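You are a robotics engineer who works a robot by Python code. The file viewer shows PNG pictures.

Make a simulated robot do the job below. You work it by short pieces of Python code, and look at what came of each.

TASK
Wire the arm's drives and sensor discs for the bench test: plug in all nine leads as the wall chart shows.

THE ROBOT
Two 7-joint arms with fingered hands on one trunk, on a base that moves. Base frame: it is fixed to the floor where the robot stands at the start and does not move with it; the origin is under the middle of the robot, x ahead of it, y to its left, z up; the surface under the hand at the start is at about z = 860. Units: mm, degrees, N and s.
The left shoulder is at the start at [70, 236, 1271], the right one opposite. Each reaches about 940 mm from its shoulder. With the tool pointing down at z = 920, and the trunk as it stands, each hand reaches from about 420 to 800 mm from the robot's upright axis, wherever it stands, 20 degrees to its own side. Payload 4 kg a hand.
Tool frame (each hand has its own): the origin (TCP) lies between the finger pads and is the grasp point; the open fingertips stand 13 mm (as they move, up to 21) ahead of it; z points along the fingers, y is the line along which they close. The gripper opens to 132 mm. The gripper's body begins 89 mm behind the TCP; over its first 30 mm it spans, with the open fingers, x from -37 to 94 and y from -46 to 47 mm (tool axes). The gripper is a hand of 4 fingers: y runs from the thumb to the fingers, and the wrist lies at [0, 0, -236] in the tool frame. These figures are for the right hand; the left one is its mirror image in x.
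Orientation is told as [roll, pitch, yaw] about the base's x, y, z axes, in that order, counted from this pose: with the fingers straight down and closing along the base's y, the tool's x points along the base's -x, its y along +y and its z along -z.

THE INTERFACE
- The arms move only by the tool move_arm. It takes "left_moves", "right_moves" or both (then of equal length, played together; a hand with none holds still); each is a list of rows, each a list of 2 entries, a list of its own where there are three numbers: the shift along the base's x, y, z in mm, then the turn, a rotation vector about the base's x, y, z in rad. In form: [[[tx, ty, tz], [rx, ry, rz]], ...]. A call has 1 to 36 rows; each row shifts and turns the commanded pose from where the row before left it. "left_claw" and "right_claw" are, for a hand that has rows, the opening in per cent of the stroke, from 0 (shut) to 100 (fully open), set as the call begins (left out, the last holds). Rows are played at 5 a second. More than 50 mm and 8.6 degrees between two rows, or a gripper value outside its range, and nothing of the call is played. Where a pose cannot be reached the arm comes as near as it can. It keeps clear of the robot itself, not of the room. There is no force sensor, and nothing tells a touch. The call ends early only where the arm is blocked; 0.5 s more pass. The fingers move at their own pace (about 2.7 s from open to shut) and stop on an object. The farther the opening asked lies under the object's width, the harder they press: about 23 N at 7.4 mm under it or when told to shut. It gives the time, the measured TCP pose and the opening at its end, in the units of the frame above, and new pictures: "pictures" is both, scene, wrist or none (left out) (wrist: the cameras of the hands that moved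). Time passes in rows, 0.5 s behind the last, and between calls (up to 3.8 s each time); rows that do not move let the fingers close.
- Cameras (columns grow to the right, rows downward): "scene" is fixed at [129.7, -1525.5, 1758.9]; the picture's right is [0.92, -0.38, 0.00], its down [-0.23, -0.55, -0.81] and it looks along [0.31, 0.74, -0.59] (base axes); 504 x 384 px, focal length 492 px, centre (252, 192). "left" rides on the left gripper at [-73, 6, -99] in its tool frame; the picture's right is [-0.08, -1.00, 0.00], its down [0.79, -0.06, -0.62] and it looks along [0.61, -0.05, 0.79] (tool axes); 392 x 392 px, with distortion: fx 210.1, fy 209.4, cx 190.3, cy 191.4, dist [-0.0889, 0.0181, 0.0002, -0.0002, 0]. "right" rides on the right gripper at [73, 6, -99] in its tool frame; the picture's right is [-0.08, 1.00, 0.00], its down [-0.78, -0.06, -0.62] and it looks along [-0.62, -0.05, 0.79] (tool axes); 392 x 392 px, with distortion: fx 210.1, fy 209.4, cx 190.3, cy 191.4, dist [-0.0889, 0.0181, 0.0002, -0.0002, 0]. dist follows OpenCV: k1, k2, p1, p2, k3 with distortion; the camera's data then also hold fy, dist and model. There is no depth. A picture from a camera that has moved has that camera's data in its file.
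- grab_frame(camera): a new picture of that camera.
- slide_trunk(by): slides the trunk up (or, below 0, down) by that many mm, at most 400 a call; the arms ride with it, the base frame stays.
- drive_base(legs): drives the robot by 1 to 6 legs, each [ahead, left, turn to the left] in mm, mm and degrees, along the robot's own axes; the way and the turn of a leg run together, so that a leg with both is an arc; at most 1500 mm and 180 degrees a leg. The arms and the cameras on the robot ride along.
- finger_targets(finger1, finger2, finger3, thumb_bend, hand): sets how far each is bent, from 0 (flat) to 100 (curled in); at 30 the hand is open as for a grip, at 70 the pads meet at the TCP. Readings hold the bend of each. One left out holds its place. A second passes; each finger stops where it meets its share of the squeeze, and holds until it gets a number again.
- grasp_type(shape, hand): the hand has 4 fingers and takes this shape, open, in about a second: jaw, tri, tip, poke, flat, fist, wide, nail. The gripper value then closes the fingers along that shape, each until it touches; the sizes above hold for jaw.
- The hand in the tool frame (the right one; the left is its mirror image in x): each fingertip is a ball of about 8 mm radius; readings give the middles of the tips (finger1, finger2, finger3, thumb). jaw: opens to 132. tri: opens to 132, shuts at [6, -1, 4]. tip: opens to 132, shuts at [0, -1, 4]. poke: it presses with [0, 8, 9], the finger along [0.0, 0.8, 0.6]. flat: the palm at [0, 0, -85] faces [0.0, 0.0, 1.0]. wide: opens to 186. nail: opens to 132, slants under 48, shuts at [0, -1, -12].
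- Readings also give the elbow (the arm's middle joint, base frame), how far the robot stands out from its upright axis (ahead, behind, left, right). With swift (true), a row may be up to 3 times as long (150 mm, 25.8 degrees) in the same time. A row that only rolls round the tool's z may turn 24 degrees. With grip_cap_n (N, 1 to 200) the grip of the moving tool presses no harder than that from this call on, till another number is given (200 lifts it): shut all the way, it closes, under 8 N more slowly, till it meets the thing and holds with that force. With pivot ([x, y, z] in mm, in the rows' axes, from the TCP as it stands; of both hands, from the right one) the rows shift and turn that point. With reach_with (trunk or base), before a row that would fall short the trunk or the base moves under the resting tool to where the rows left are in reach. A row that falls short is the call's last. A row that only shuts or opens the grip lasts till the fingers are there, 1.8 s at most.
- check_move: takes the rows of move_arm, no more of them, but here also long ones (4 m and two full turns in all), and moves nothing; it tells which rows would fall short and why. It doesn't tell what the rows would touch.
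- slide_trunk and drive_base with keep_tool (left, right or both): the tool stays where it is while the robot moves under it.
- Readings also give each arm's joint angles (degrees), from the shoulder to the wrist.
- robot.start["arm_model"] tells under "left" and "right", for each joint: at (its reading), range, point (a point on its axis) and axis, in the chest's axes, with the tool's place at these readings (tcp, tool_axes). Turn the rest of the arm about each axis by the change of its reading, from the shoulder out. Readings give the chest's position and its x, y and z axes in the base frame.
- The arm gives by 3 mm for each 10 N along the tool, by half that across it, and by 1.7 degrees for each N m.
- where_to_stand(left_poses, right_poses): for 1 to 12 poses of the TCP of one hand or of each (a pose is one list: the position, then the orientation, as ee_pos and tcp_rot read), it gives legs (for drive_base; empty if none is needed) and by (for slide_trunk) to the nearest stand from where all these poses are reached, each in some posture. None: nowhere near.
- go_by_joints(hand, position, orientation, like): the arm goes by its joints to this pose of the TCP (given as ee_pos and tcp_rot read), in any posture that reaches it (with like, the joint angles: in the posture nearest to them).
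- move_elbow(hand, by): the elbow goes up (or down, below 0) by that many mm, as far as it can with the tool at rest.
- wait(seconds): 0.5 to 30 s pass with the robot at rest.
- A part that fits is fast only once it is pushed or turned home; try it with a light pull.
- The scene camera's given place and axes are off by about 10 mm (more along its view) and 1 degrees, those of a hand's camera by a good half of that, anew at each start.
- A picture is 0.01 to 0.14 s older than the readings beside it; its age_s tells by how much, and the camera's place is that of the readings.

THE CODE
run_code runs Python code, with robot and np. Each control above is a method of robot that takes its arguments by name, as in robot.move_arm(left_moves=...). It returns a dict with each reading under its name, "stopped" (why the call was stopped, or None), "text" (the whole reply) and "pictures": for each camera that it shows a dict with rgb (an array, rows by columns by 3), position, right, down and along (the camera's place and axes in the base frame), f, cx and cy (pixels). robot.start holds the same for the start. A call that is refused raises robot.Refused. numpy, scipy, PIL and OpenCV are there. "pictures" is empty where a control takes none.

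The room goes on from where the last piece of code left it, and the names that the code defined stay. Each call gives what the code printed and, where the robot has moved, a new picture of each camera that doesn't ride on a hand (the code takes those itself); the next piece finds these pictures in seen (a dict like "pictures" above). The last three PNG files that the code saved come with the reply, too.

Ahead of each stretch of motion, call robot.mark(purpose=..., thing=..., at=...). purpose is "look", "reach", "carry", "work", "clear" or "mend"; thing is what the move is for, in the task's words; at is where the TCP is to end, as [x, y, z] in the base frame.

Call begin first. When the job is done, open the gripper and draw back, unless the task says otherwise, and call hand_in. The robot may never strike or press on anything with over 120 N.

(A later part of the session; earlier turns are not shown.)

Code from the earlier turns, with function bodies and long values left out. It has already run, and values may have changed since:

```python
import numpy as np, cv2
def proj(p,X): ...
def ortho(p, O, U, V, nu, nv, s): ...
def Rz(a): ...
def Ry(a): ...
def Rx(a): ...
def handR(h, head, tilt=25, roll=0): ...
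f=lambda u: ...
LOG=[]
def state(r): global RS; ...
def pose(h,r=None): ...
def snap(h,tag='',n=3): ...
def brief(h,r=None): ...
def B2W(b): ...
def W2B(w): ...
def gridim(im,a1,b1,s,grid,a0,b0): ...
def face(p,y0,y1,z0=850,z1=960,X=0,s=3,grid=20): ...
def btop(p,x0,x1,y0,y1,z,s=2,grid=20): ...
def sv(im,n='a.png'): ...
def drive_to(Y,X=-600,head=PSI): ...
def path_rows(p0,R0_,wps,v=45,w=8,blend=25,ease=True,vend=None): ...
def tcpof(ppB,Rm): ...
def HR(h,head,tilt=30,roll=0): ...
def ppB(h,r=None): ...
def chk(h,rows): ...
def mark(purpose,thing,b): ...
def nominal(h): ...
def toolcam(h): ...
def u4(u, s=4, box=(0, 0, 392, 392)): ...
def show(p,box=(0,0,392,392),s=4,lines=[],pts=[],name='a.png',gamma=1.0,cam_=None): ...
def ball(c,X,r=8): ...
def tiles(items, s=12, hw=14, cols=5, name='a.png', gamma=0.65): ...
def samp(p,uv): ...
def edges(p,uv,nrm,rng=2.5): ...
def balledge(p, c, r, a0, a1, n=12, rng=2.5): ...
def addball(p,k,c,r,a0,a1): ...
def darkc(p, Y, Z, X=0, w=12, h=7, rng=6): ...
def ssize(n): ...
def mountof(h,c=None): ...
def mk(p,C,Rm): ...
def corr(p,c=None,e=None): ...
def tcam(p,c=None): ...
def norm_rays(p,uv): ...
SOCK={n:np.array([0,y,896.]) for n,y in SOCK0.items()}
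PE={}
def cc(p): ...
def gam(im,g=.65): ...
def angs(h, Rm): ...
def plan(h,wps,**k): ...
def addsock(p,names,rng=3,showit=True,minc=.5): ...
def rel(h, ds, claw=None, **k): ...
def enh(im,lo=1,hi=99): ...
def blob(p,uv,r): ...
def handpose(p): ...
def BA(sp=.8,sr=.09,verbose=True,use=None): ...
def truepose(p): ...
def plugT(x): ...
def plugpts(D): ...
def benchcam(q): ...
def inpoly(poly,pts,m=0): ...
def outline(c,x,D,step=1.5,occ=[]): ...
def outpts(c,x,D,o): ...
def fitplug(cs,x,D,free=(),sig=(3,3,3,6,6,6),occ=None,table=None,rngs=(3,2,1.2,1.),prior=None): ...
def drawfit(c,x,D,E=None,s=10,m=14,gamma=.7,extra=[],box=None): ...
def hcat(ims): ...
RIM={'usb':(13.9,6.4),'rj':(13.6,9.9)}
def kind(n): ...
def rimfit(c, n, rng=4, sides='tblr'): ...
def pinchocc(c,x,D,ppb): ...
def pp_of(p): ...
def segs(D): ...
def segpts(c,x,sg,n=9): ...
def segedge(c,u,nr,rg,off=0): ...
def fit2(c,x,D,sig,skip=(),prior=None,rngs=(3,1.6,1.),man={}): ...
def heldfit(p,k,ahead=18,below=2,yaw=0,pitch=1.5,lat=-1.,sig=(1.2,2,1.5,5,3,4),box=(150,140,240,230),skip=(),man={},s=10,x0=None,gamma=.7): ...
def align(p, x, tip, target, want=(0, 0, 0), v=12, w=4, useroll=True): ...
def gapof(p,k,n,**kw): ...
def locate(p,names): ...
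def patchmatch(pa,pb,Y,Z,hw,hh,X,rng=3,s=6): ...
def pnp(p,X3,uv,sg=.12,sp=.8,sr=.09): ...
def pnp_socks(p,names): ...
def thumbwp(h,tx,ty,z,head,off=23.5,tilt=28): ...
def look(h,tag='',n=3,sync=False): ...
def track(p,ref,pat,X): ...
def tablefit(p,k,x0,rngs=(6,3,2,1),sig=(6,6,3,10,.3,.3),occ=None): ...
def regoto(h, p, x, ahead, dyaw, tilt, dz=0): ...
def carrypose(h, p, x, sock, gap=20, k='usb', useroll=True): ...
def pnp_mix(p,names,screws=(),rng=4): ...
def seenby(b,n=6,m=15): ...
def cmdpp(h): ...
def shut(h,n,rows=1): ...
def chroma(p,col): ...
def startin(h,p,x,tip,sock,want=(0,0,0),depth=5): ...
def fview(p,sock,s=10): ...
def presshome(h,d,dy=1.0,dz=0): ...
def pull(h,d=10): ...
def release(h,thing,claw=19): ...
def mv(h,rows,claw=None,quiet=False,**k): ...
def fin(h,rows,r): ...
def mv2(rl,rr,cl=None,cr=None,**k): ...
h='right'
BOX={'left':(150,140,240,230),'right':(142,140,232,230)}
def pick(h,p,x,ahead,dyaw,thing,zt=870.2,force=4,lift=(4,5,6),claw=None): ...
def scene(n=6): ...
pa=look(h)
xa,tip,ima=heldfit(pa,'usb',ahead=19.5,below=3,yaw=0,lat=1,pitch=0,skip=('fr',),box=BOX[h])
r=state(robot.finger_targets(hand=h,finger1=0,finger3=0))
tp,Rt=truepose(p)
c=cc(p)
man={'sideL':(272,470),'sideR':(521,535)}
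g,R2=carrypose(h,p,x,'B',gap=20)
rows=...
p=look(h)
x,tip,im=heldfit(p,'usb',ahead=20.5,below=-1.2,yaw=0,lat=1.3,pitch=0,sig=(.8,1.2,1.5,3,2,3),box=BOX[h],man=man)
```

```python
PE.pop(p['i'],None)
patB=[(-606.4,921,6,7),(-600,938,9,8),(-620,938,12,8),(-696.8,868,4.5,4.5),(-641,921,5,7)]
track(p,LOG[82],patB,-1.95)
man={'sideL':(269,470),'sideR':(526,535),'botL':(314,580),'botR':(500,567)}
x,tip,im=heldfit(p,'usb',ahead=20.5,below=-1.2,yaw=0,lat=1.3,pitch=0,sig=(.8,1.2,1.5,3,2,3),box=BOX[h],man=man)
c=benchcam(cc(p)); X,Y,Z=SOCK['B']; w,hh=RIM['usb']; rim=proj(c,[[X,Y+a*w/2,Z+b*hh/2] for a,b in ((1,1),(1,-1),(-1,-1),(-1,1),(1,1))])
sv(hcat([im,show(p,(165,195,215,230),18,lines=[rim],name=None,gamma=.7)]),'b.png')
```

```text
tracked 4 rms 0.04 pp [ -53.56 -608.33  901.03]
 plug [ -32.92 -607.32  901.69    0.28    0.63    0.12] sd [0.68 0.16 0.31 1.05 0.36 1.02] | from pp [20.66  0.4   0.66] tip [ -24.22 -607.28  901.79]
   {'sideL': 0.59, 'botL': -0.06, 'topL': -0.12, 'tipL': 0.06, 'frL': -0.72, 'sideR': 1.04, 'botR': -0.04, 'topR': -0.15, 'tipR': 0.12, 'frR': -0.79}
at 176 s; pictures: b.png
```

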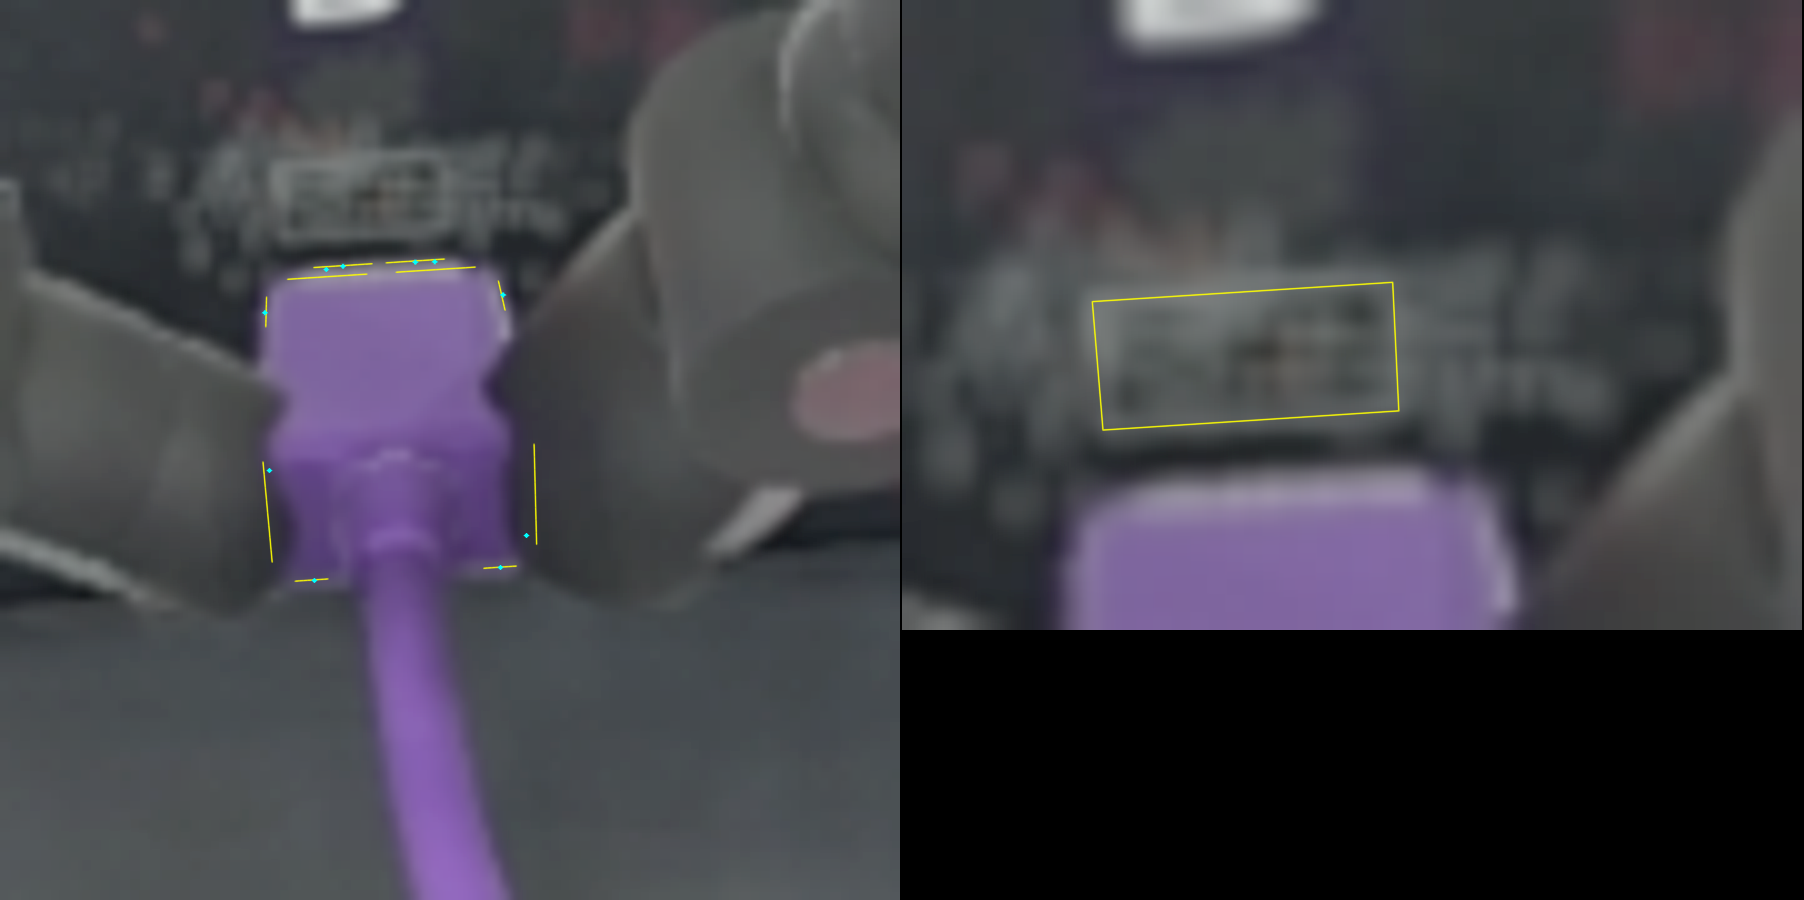

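```python
mark('work','purple lead plug into LOGGER B',SOCK['B']+[-21,0,0])
ref=p; c0=cmdpp(h)
startin(h,p,x,tip,'B',want=(0.2,.3,.1))
pat=[(-606.4,921,6,7),(-570.4,921,7,7),(-600,938,9,8),(-620,938,12,8),(-582,938,8,8),(-731,920,9,5.5)]
p=look(h); track(p,ref,pat,-1.95)
print('moved',(pp_of(p)-pp_of(ref)).round(2),'cmd',(cmdpp(h)-c0).round(2))
x,tip,im=heldfit(p,'usb',ahead=20.3,below=-.7,yaw=-1,lat=.5,pitch=0,sig=(.8,1.2,1.5,3,2,3),skip=('tip','side'),box=BOX[h])
sv(hcat([im,fview(p,'B')]),'b.png')
```

```text
tip shift [18.24  0.92 -1.58] turn [-0.03  0.33 -0.08]
right t 178.2 w 106.3 [0.0, 69.0, 2.0, 66.0] cmd [ -25.1 -606.2  898.4] read [ -28.4 -605.3  898.8] q [91.0, 20.0, -107.0, 104.0, -68.0, -29.0, 80.0]
  pic 93 pp [ -29.24 -605.83  897.88] ang [ 1.77 26.19  1.27]
  tracked 6 rms 0.03 pp [ -28.53 -607.01  898.6 ]
moved [25.03  1.32 -2.43] cmd [27.23  0.96 -1.41]
 plug [  -8.66 -606.21  900.23    0.15    4.07    0.64] sd [0.72 0.27 0.32 2.51 0.76 1.64] | from pp [19.88  0.19  1.63] tip [   0.02 -606.18  900.85]
   {'botL': 0.0, 'topL': -0.06, 'frL': 0.0, 'botR': -0.04, 'topR': -0.06, 'frR': -0.13}
at 178 s; pictures: scene, b.png
```

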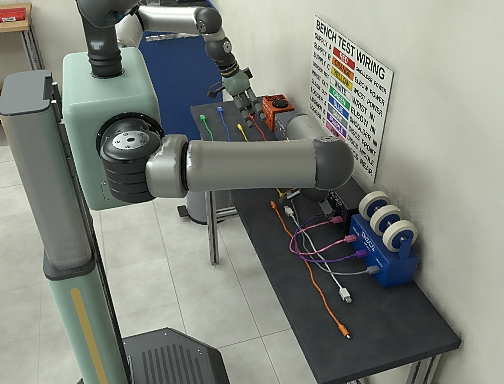

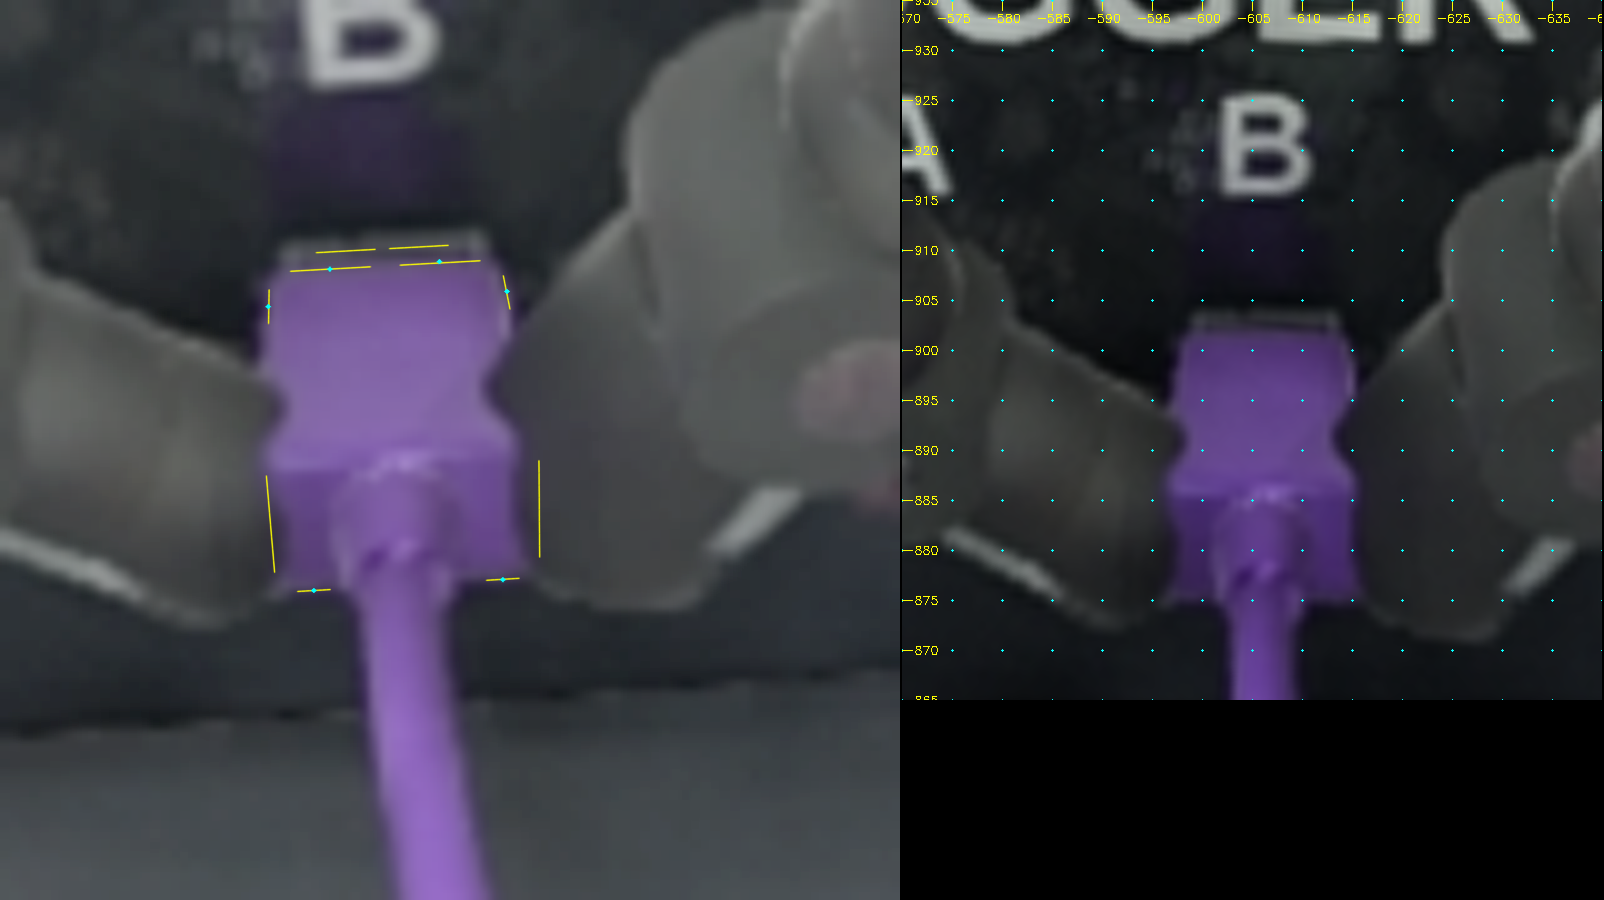

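```python
rel(h,[(1.2,-.2,.8),(1.8,-.2,.6),(2.5,-.3,0),(2.8,-.3,0),(1.5,0,.5),(1.5,0,-1),(1.2,0,.5),(1.2,0,0),(0,0,0)])
p=look(h); track(p,ref,pat,-1.95)
print('moved',(pp_of(p)-pp_of(ref)).round(2),'cmd',(cmdpp(h)-c0).round(2))
x,tip,im=heldfit(p,'usb',ahead=19,below=-.7,yaw=-1,lat=.5,pitch=0,sig=(.8,1.2,1.5,3,2,3),skip=('tip','side'),box=BOX[h])
sv(hcat([im,fview(p,'B')]),'b.png')
```

```text
right t 180.0 w 104.6 [0.0, 70.0, 0.0, 67.0] cmd [ -11.4 -607.2  899.8] read [ -17.5 -606.2  899.6] q [91.0, 20.0, -106.0, 102.0, -67.0, -27.0, 78.0]
  pic 94 pp [ -17.07 -606.    899.25] ang [ 1.83 25.82  1.37]
  tracked 5 rms 0.03 pp [ -16.77 -607.18  900.78]
moved [36.78  1.16 -0.26] cmd [40.93 -0.04 -0.01]
 plug [   2.06 -606.01  900.66    0.88    0.54   -0.27] sd [0.78 1.2  0.87 3.   1.87 2.98] | from pp [18.86  0.56 -0.12] tip [  10.76 -605.88  900.74]
   {'botL': -0.03}
at 180 s; pictures: scene, b.png
```

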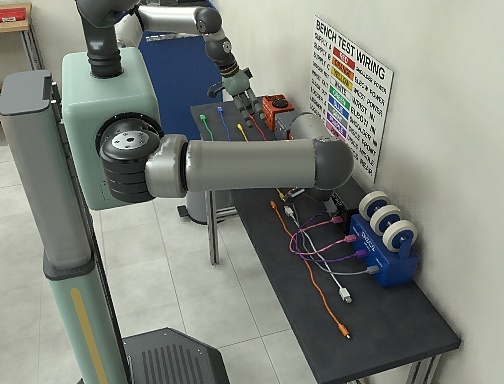

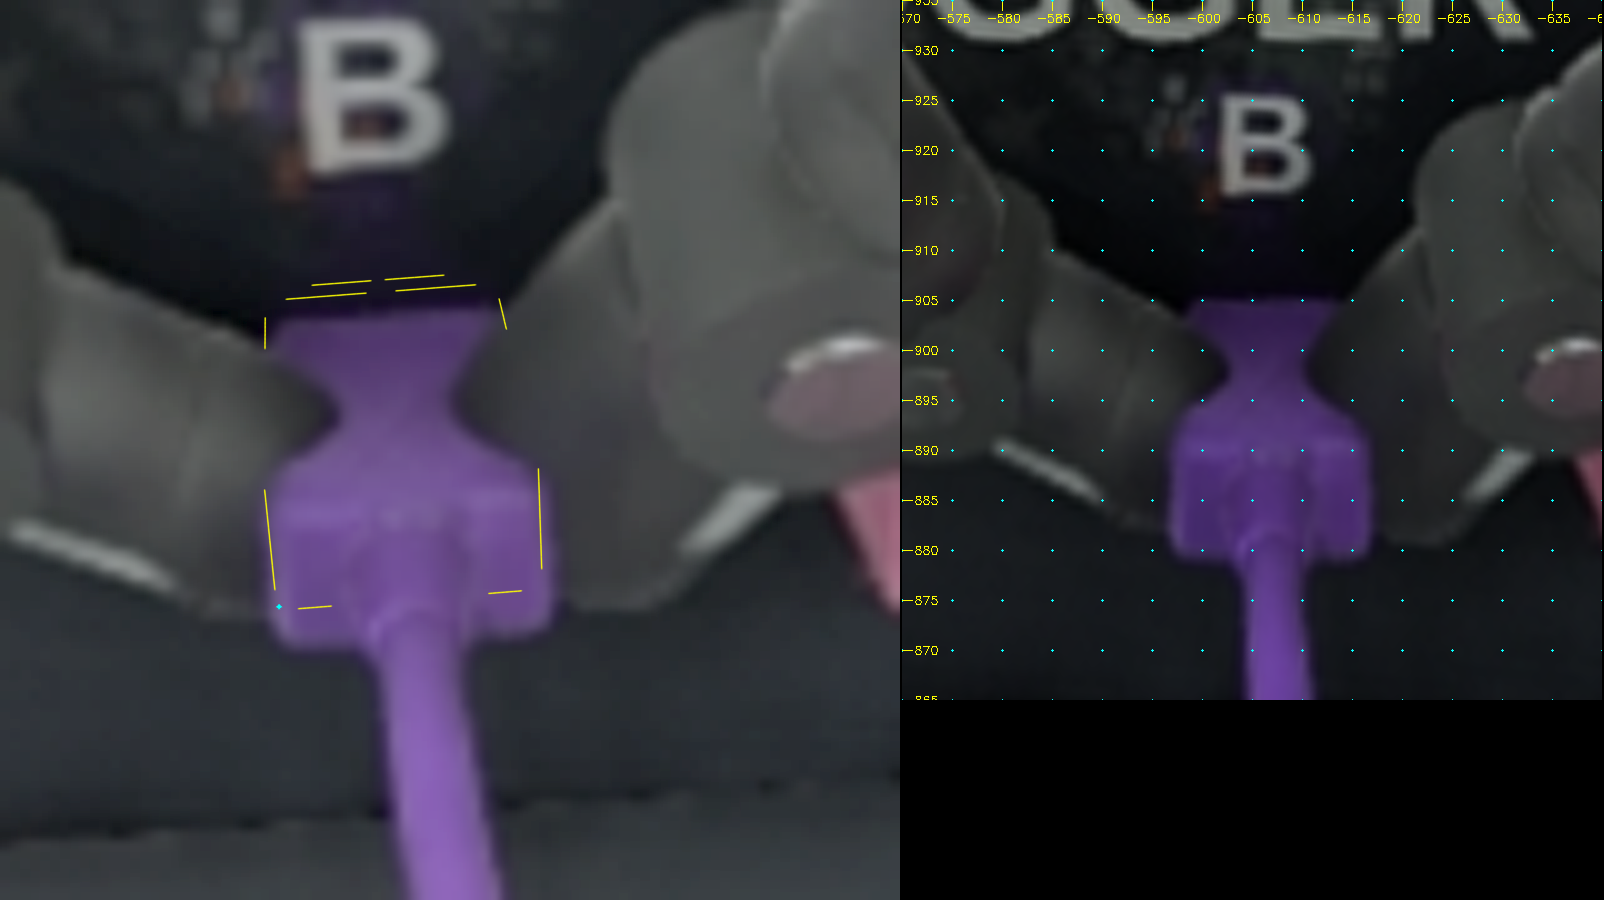

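```python
x,tip,im=heldfit(p,'usb',x0=np.r_[SOCK['B'],0,1.5,0],sig=(2,1.2,.15,3,3,3),skip=('tip','top'),box=BOX[h])
xb,_,im2=heldfit(LOG[85],'usb',x0=np.r_[SOCK['C'],0,1,0],sig=(2,1.2,.15,3,3,3),skip=('tip','top'),box=BOX[h])
sv(hcat([im,im2]),'b.png'); sv(show(p,s=3,gamma=.6,name=None),'a.png'); print(RS['right_fingertips'])
```

```text
plug [  -1.28 -606.56  900.31   -0.06    1.58    0.09] sd [0.55 0.8  0.16 1.89 0.81 1.38] | from pp [15.51  0.12 -0.47] tip [   7.42 -606.57  900.55]
   {'sideL': -0.19, 'botL': 0.01, 'frL': -0.1, 'sideR': -0.2, 'botR': -0.02, 'frR': -0.29}
 plug [  -1.11 -642.15  900.29    0.41    0.12   -0.65] sd [0.53 0.8  0.16 1.9  0.77 1.37] | from pp [17.    1.14 -3.71] tip [   7.59 -642.08  900.31]
   {'sideL': -0.21, 'botL': -0.01, 'frL': -0.16, 'sideR': -0.21, 'botR': 0.0, 'frR': -0.17}
[[22.2, 103.8, -12.8], [0.1, 9.0, 3.4], [-22.1, 104.7, -14.5], [0.1, -13.0, 2.8]]
at 180 s; pictures: b.png, a.png
```

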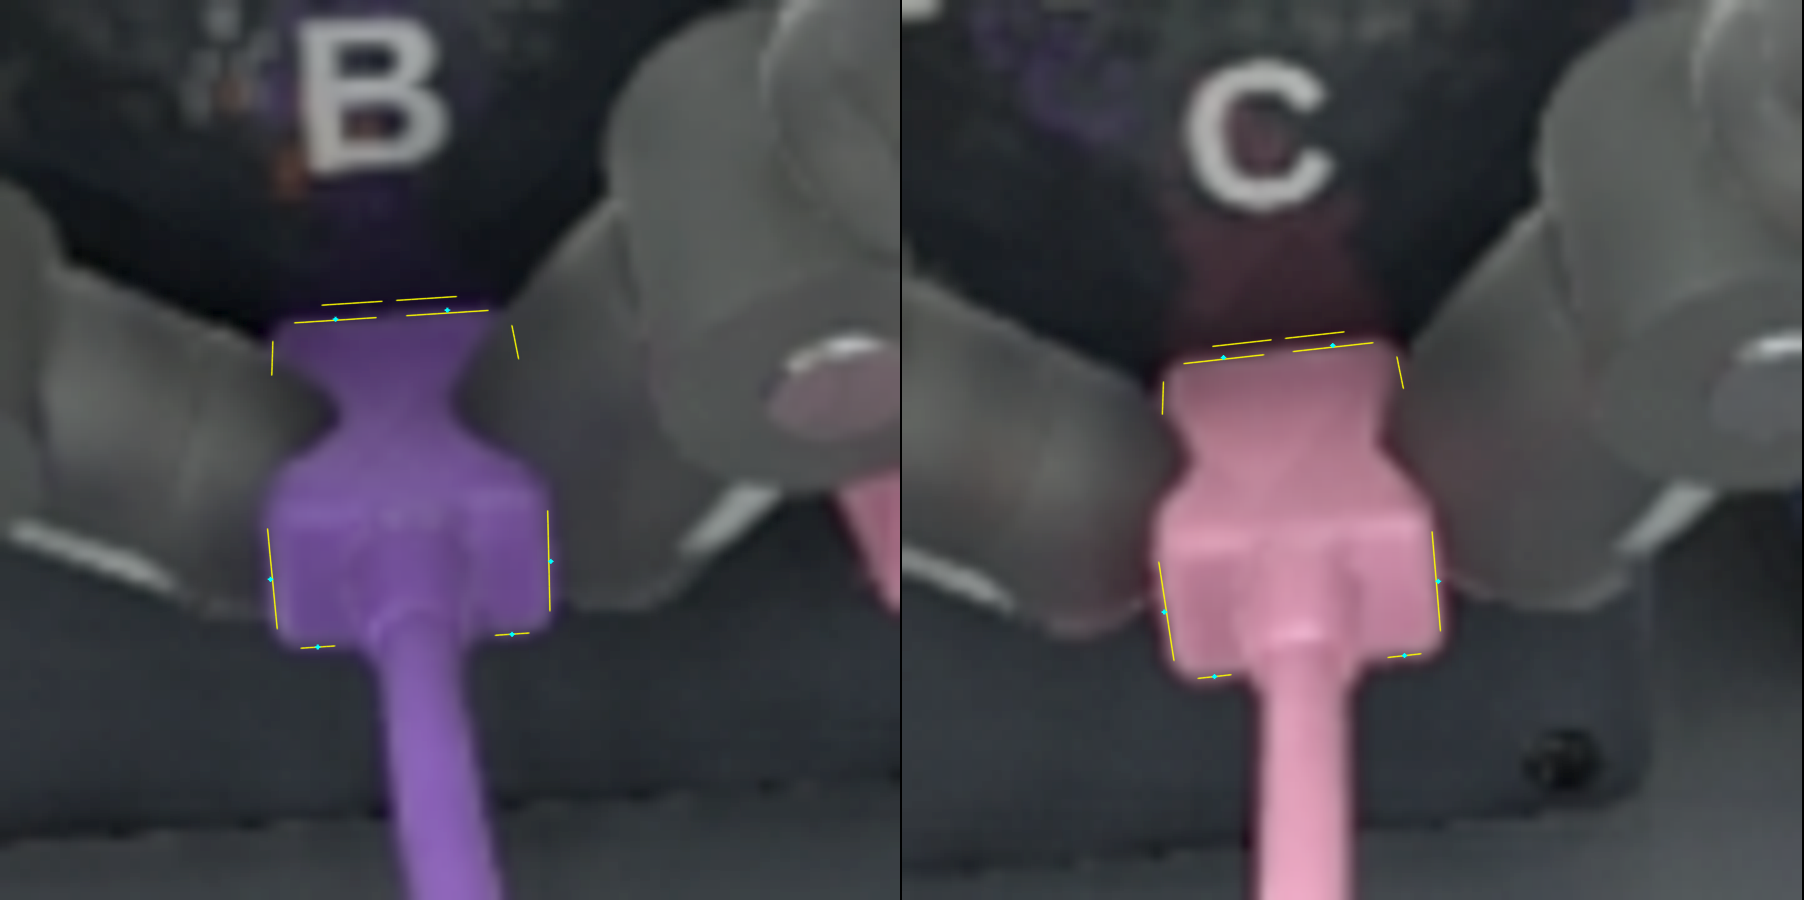

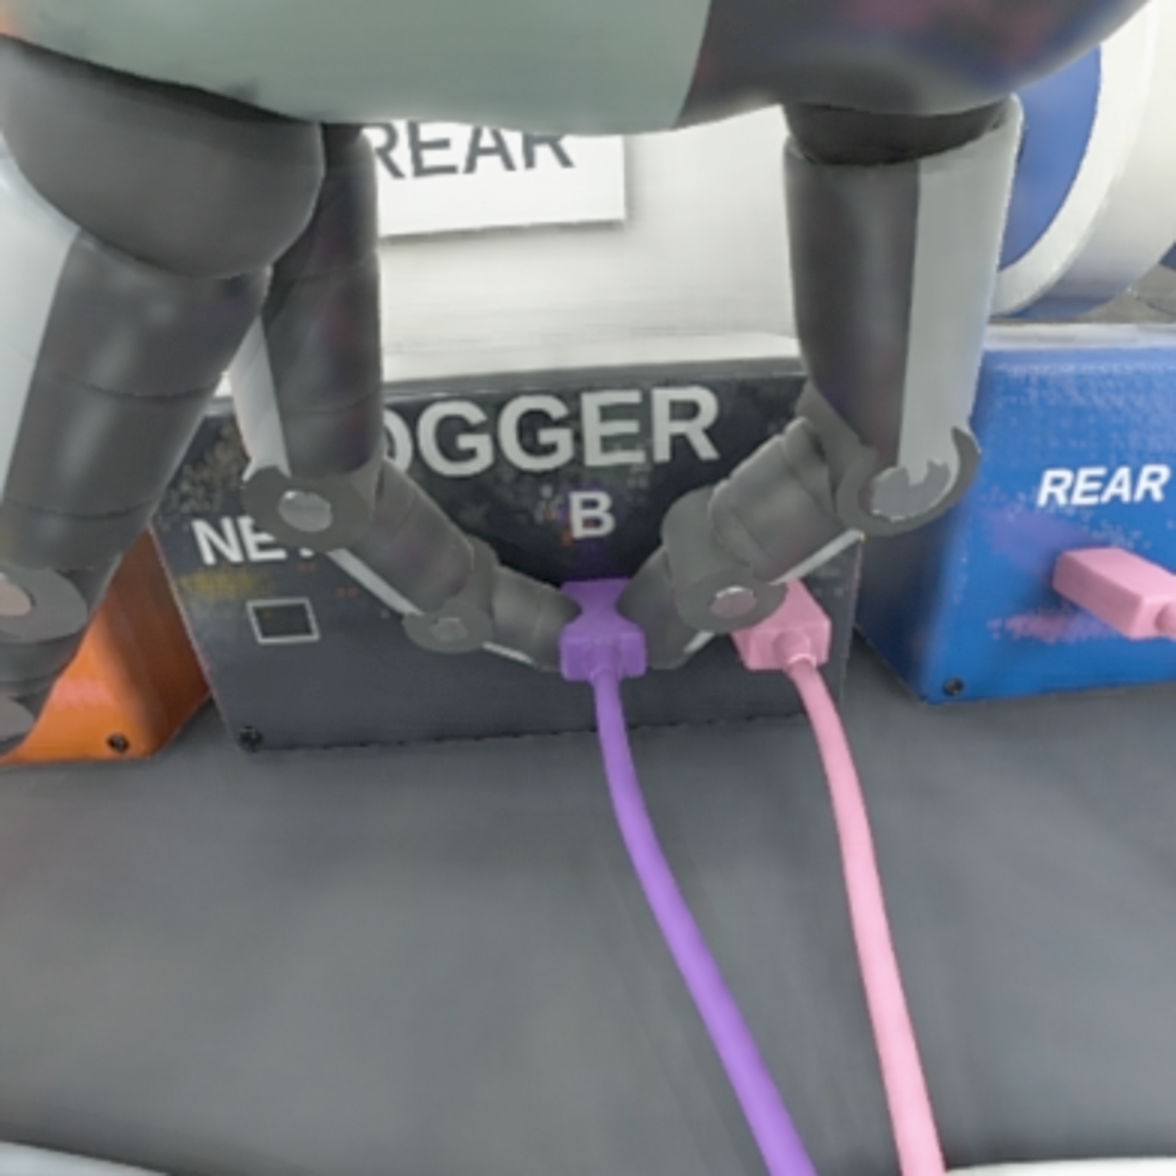

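```python
pull(h,8.5)
p=look(h); track(p,ref,pat,-1.95)
print('moved',(pp_of(p)-pp_of(ref)).round(2),'cmd',(cmdpp(h)-c0).round(2))
def homefit(p,sock,k='usb',skip=('tip','top')):
    return heldfit(p,k,x0=np.r_[SOCK[sock],0,1,0],sig=(2,1.2,.15,3,3,3),skip=skip,box=BOX[p['hand']])
x,tip,im=homefit(p,'B')
sv(hcat([im,fview(p,'B')]),'b.png')
```

```text
right t 180.9 w 104.8 [0.0, 70.0, 0.0, 67.0] cmd [ -19.9 -606.2  899.8] read [ -18.1 -606.9  900.6] q [91.0, 20.0, -106.0, 103.0, -68.0, -28.0, 79.0]
  pic 95 pp [ -17.53 -606.88  899.95] ang [ 1.6  26.24  1.29]
  tracked 5 rms 0.02 pp [ -18.15 -607.14  900.84]
moved [35.4   1.2  -0.19] cmd [32.43  0.96 -0.01]
 plug [  -2.26 -606.39  900.22    0.27   -0.3    -0.44] sd [0.77 0.81 0.15 1.9  1.28 1.37] | from pp [15.91  0.31 -0.62] tip [   6.44 -606.34  900.17]
   {'sideL': -0.03, 'botL': -0.0, 'sideR': -0.03, 'botR': 0.01}
at 181 s; pictures: scene, b.png
```

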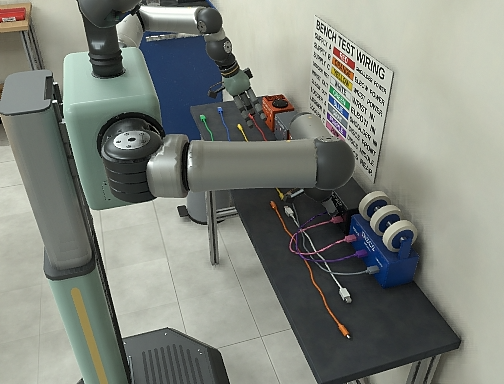

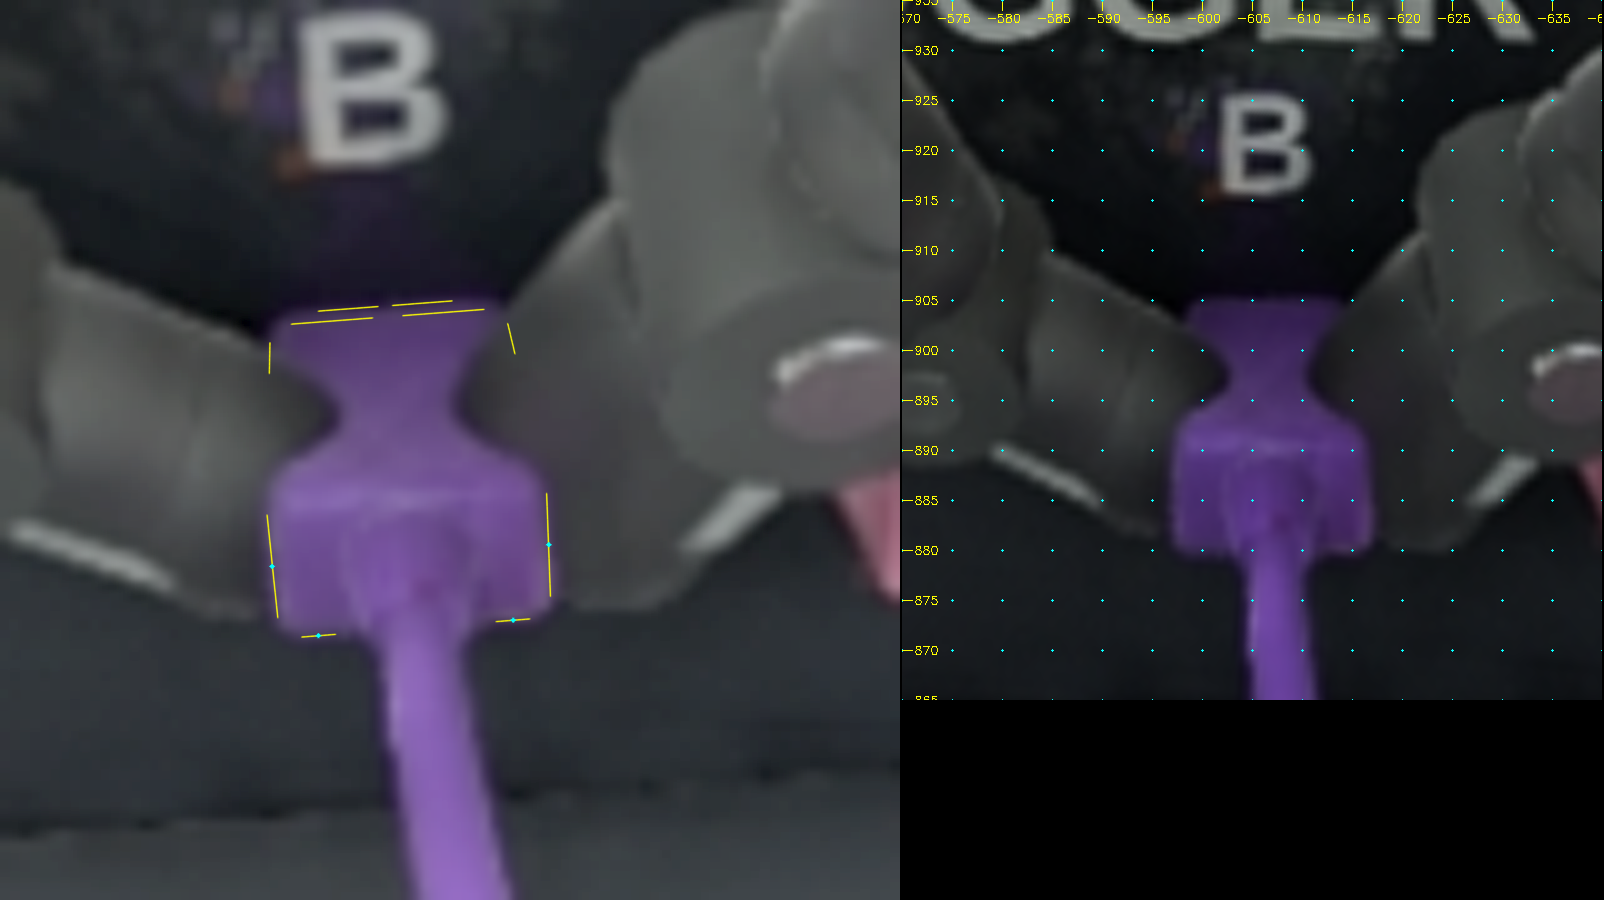

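```python
def release(h,thing,claw=14.5,dy=0):
    p0=cmdpp(h); mark('clear',thing,p0+[-14,dy,26])
    return rel(h,[(0,dy,1.5),(-1,0,5),(-5,0,9),(-8,0,10.5)],claw)
release(h,'purple lead plug in LOGGER B',dy=.8)
wp=[(cmdpp(h)+[-40,30,15],HR(h,25,28)),(np.array([-88,-520,925]),HR(h,72,28)),(np.array([-86,-503,897]),HR(h,84,28))]
mark('reach','gray lead, left plug',wp[-1][0])
mv(h,plan(h,wp),15)
p=look(h); pnp_mix(p,['WR_P','EL_IN','EL_OUT','WR_OUT'],[])
sv(show(p,s=3,gamma=.75,name=None),'a.png')
sv(gam(btop(cc(p),-130,-65,-550,-430,869.9,s=12,grid=5)),'b.png'); print(cmdpp(h)-pp_of(p))
```

```text
right t 182.2 w 18.2 [2.0, 65.0, 0.0, 64.0] cmd [ -33.9 -605.4  925.8] read [ -34.8 -606.6  925.4] q [94.0, 21.0, -106.0, 108.0, -71.0, -26.0, 84.0]
right t 185.0 w 19.5 [2.0, 64.0, 1.0, 64.0] cmd [ -86. -503.  897.] read [ -86.4 -502.2  896.5] q [91.0, 23.0, -109.0, 100.0, -44.0, 2.0, -8.0]
  pic 96 pp [ -86.49 -502.59  895.76] ang [84.07 27.77  0.19]
  pnp {'EL_IN': [-0.09, 0.12], 'EL_OUT': [0.01, -0.16]} sd [0.49 0.78 0.38] pp [ -85.5  -502.91  895.55]
[-0.50163427 -0.09022294  1.45251974]
at 185 s; pictures: scene, a.png, b.png
```

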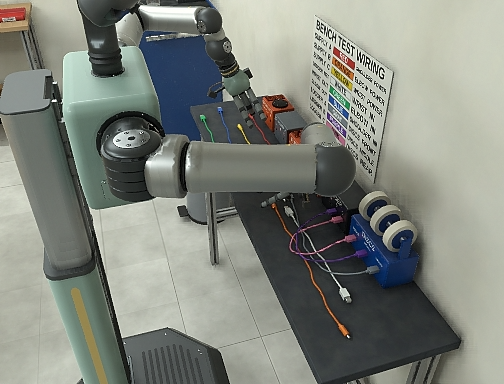

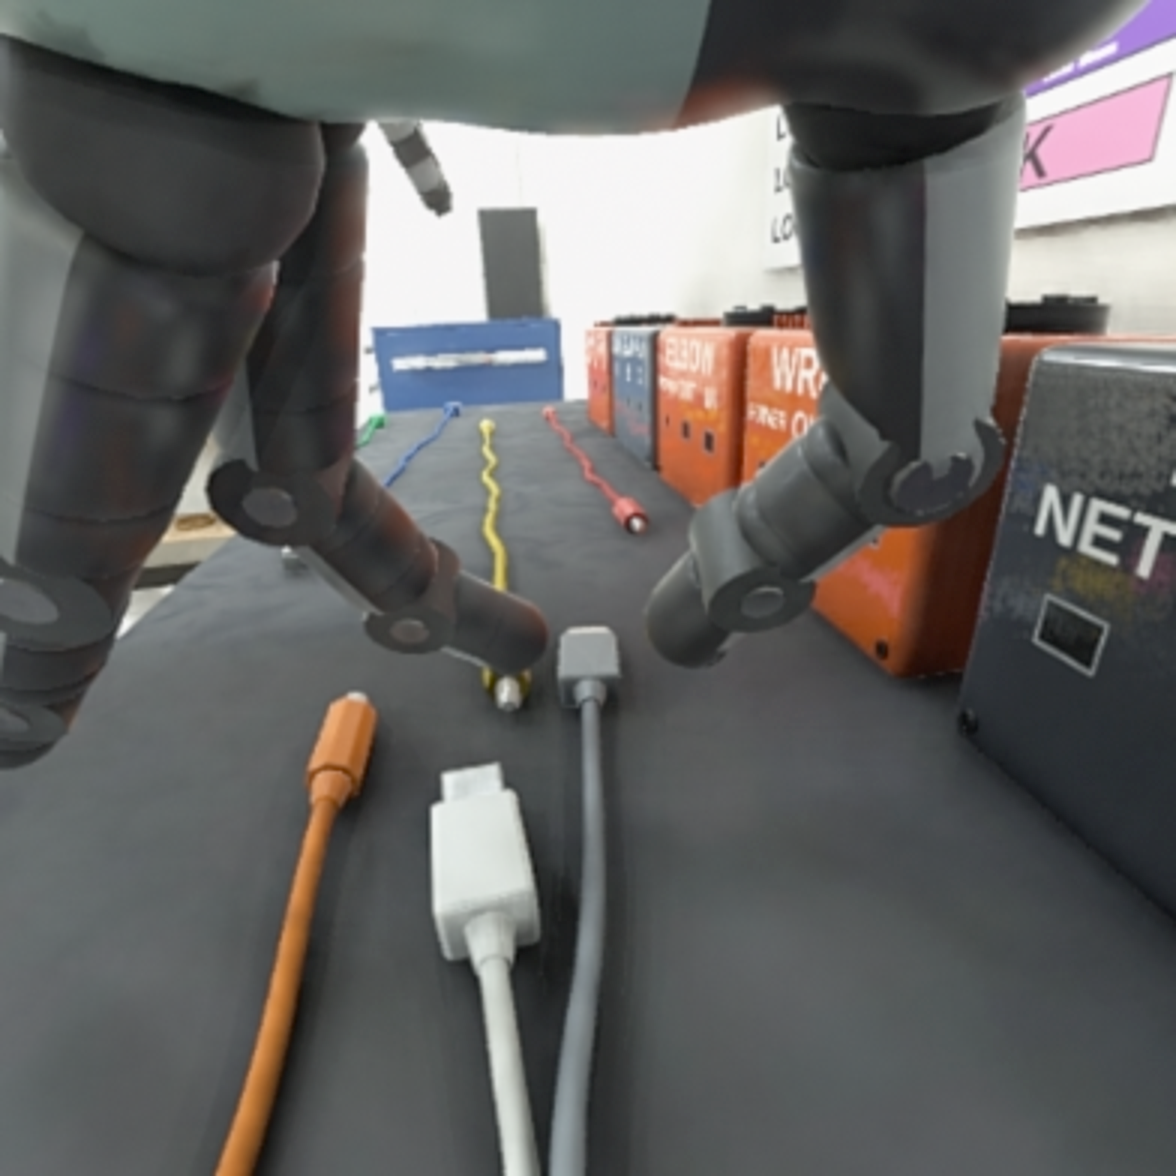

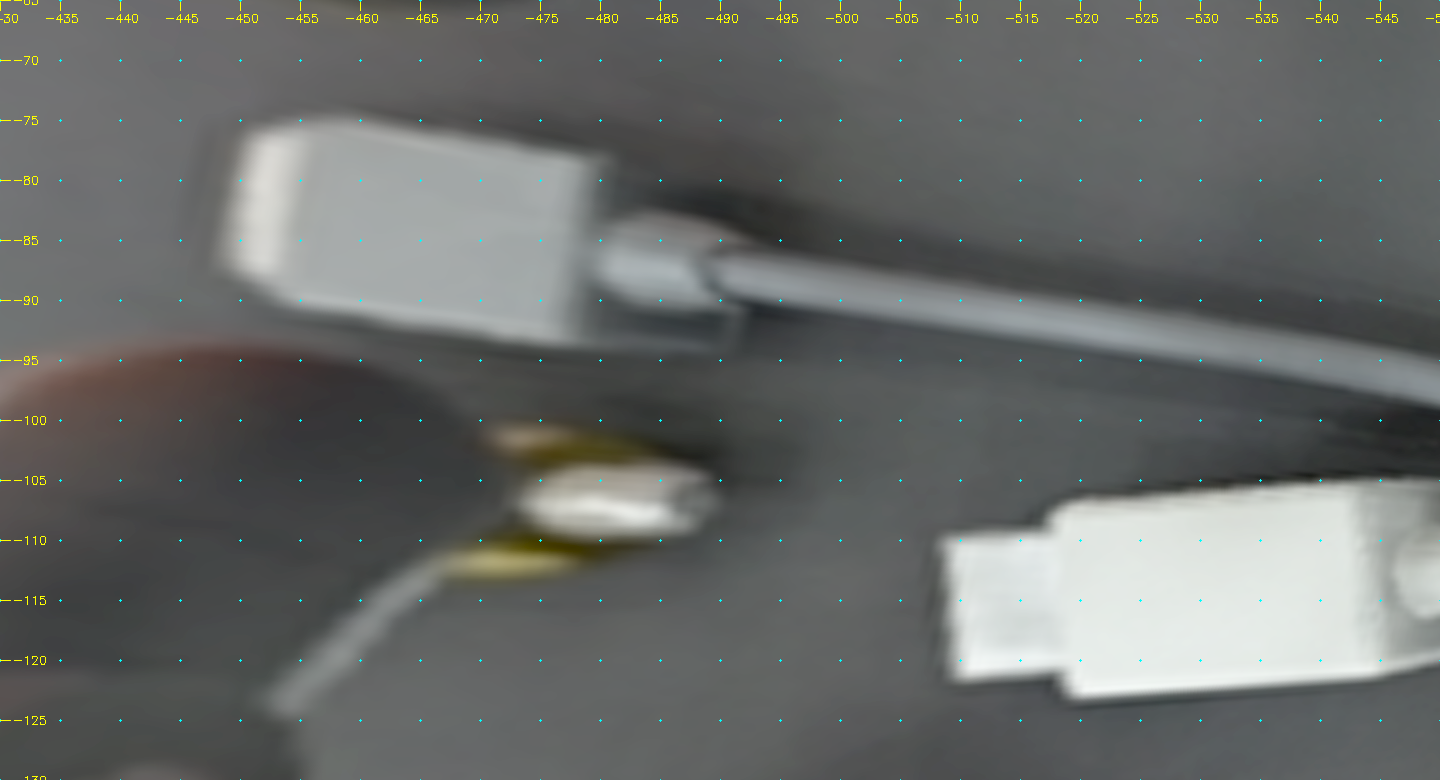

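```python
pW=p
p0,d,R2=regoto(h,p,np.array([-82.3,-454.3,865.2,82,0,0]),19,0,28); g=p0+d; dz=p0[2]-pp_of(p)[2]; g[2]=872.2+dz; b=g-Rz(82)@[21,0,0]
mark('reach','gray lead, left plug',g)
mv(h,plan(h,[(b+[0,0,8],R2),(b,R2),(g,R2)],v=9,blend=2)+[[[0,0,-2.4],[0,0,0]]])
p=look(h); x,tip,im=heldfit(p,'usb',ahead=19,below=6,yaw=0,lat=1,pitch=0,skip=('fr',),box=BOX[h]); sv(hcat([im,show(p,(122,110,252,240),7,gamma=.7,name=None)]),'a.png')
```

```text
regrip shift [ 1.5 29.7  0. ]
right t 187.0 w 19.6 [2.0, 64.0, 1.0, 64.0] cmd [ -84.5 -473.3  871.3] read [ -84.4 -472.6  872. ] q [87.0, 19.0, -109.0, 96.0, -42.0, -2.0, -7.0]
  pic 97 pp [ -85.39 -473.08  870.97] ang [82.18 28.16 -0.21]
 plug [ -83.46 -452.21  864.9    82.75    0.68   -0.83] sd [0.24 0.9  0.43 0.48 0.46 1.13] | from pp [20.94  0.93 -6.06] tip [ -82.37 -443.58  865.01]
   {'sideL': -0.04, 'botL': -0.12, 'topL': 0.19, 'tipL': -0.18, 'sideR': -0.02, 'botR': 0.16, 'topR': 0.18, 'tipR': 0.13}
at 187 s; pictures: scene, a.png
```

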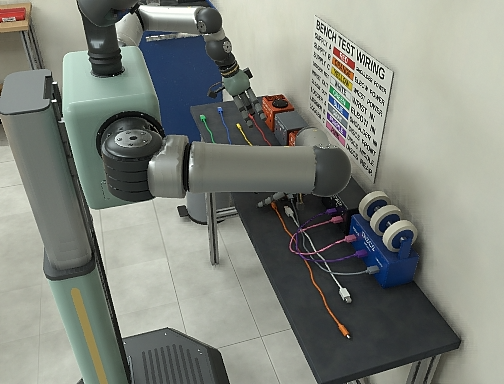

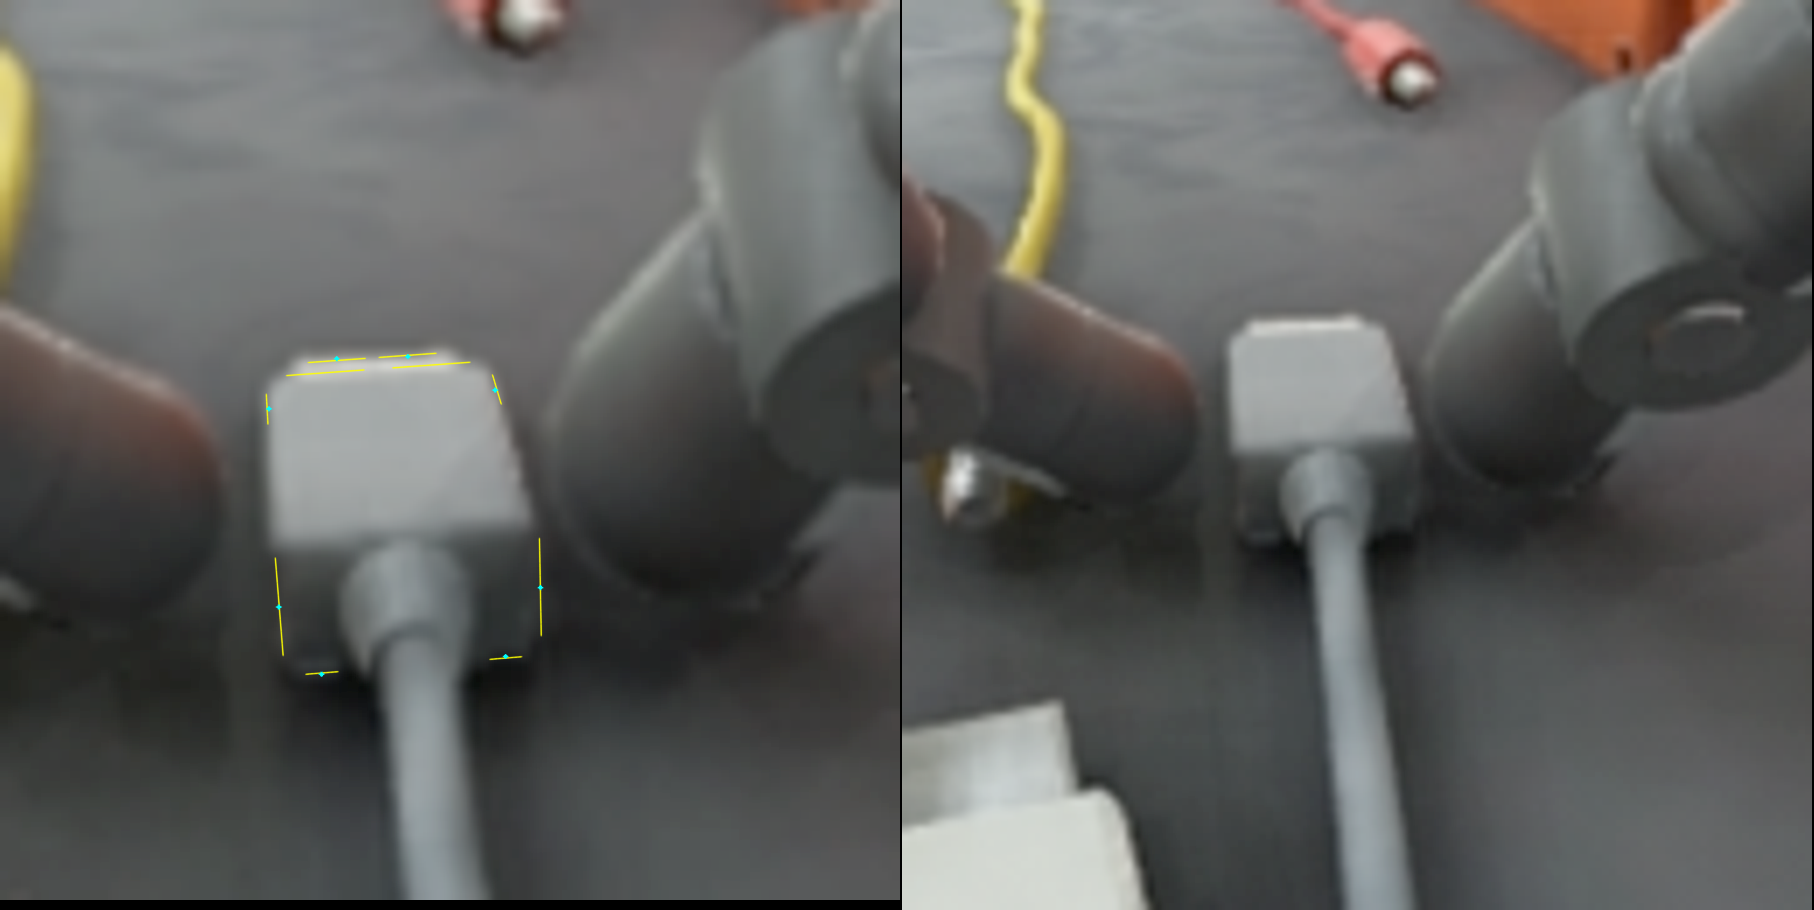

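```python
rel(h,[(0,0,-1.2),(0,0,0)],0,grip_cap_n=3.5)
mark('carry','gray plug, onto the white plug for a deeper grip',[-112,-535,880])
rel(h,[(0,0,3),(0,0,4),(0,0,5)])
p=look(h); x,tip,ima=heldfit(p,'usb',ahead=19.5,below=6,yaw=0,lat=1,pitch=0,skip=('fr',),box=BOX[h]); sv(ima,'a.png')
assert abs(pp_of(p)[2]-x[2]-6.3)<1.5 and RS['right_grip_width']>10.5
Rn=HR(h,88,28)
mv(h,plan(h,[(np.array([-88,-483,891]),HR(h,82,28)),(np.array([-112.5,-535,891]),Rn)],v=20,blend=5))
p=look(h); x,tip,im=heldfit(p,'usb',ahead=19.5,below=6,yaw=0,lat=1,pitch=0,skip=('fr',),box=BOX[h]); sv(hcat([ima,im]),'a.png')
sv(gam(btop(cc(p),-135,-90,-570,-495,872.9,s=14,grid=5)),'b.png')
```

```text
right t 188.0 w 12.1 [3.0, 67.0, 1.0, 66.0] cmd [ -84.5 -473.3  870.1] read [ -83.8 -472.7  871.3] q [87.0, 19.0, -109.0, 96.0, -42.0, -2.0, -7.0]
right t 188.9 w 12.0 [15.0, 67.0, 11.0, 66.0] cmd [ -84.5 -473.3  882.1] read [ -84.8 -472.3  882.3] q [88.0, 19.0, -108.0, 97.0, -43.0, -1.0, -6.0]
  pic 98 pp [ -84.87 -473.23  881.96] ang [82.16 28.16 -0.24]
 plug [ -82.95 -453.49  876.08   82.11    0.2     0.59] sd [0.18 0.66 0.32 0.38 0.4  1.08] | from pp [19.81  0.79 -5.88] tip [ -81.76 -444.87  876.11]
   {'sideL': 0.02, 'botL': 0.09, 'topL': 0.01, 'tipL': 0.15, 'sideR': 0.01, 'botR': -0.11, 'topR': 0.01, 'tipR': -0.15}
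right t 190.2 w 12.0 [15.0, 67.0, 11.0, 66.0] cmd [-112.5 -535.   891. ] read [-114.7 -535.4  892.2] q [92.0, 29.0, -111.0, 107.0, -43.0, 2.0, -12.0]
  pic 99 pp [-114.28 -535.25  891.93] ang [87.98 28.25  0.06]
 plug [-114.08 -515.77  886.68   85.12    0.3    -2.32] sd [0.14 0.76 0.36 0.45 0.38 0.86] | from pp [19.47  0.49 -5.25] tip [-113.34 -507.1   886.72]
   {'sideL': -0.16, 'botL': 0.04, 'topL': 0.11, 'tipL': 0.09, 'sideR': -0.23, 'botR': -0.03, 'topR': 0.1, 'tipR': -0.12}
at 190 s; pictures: scene, a.png, b.png
```

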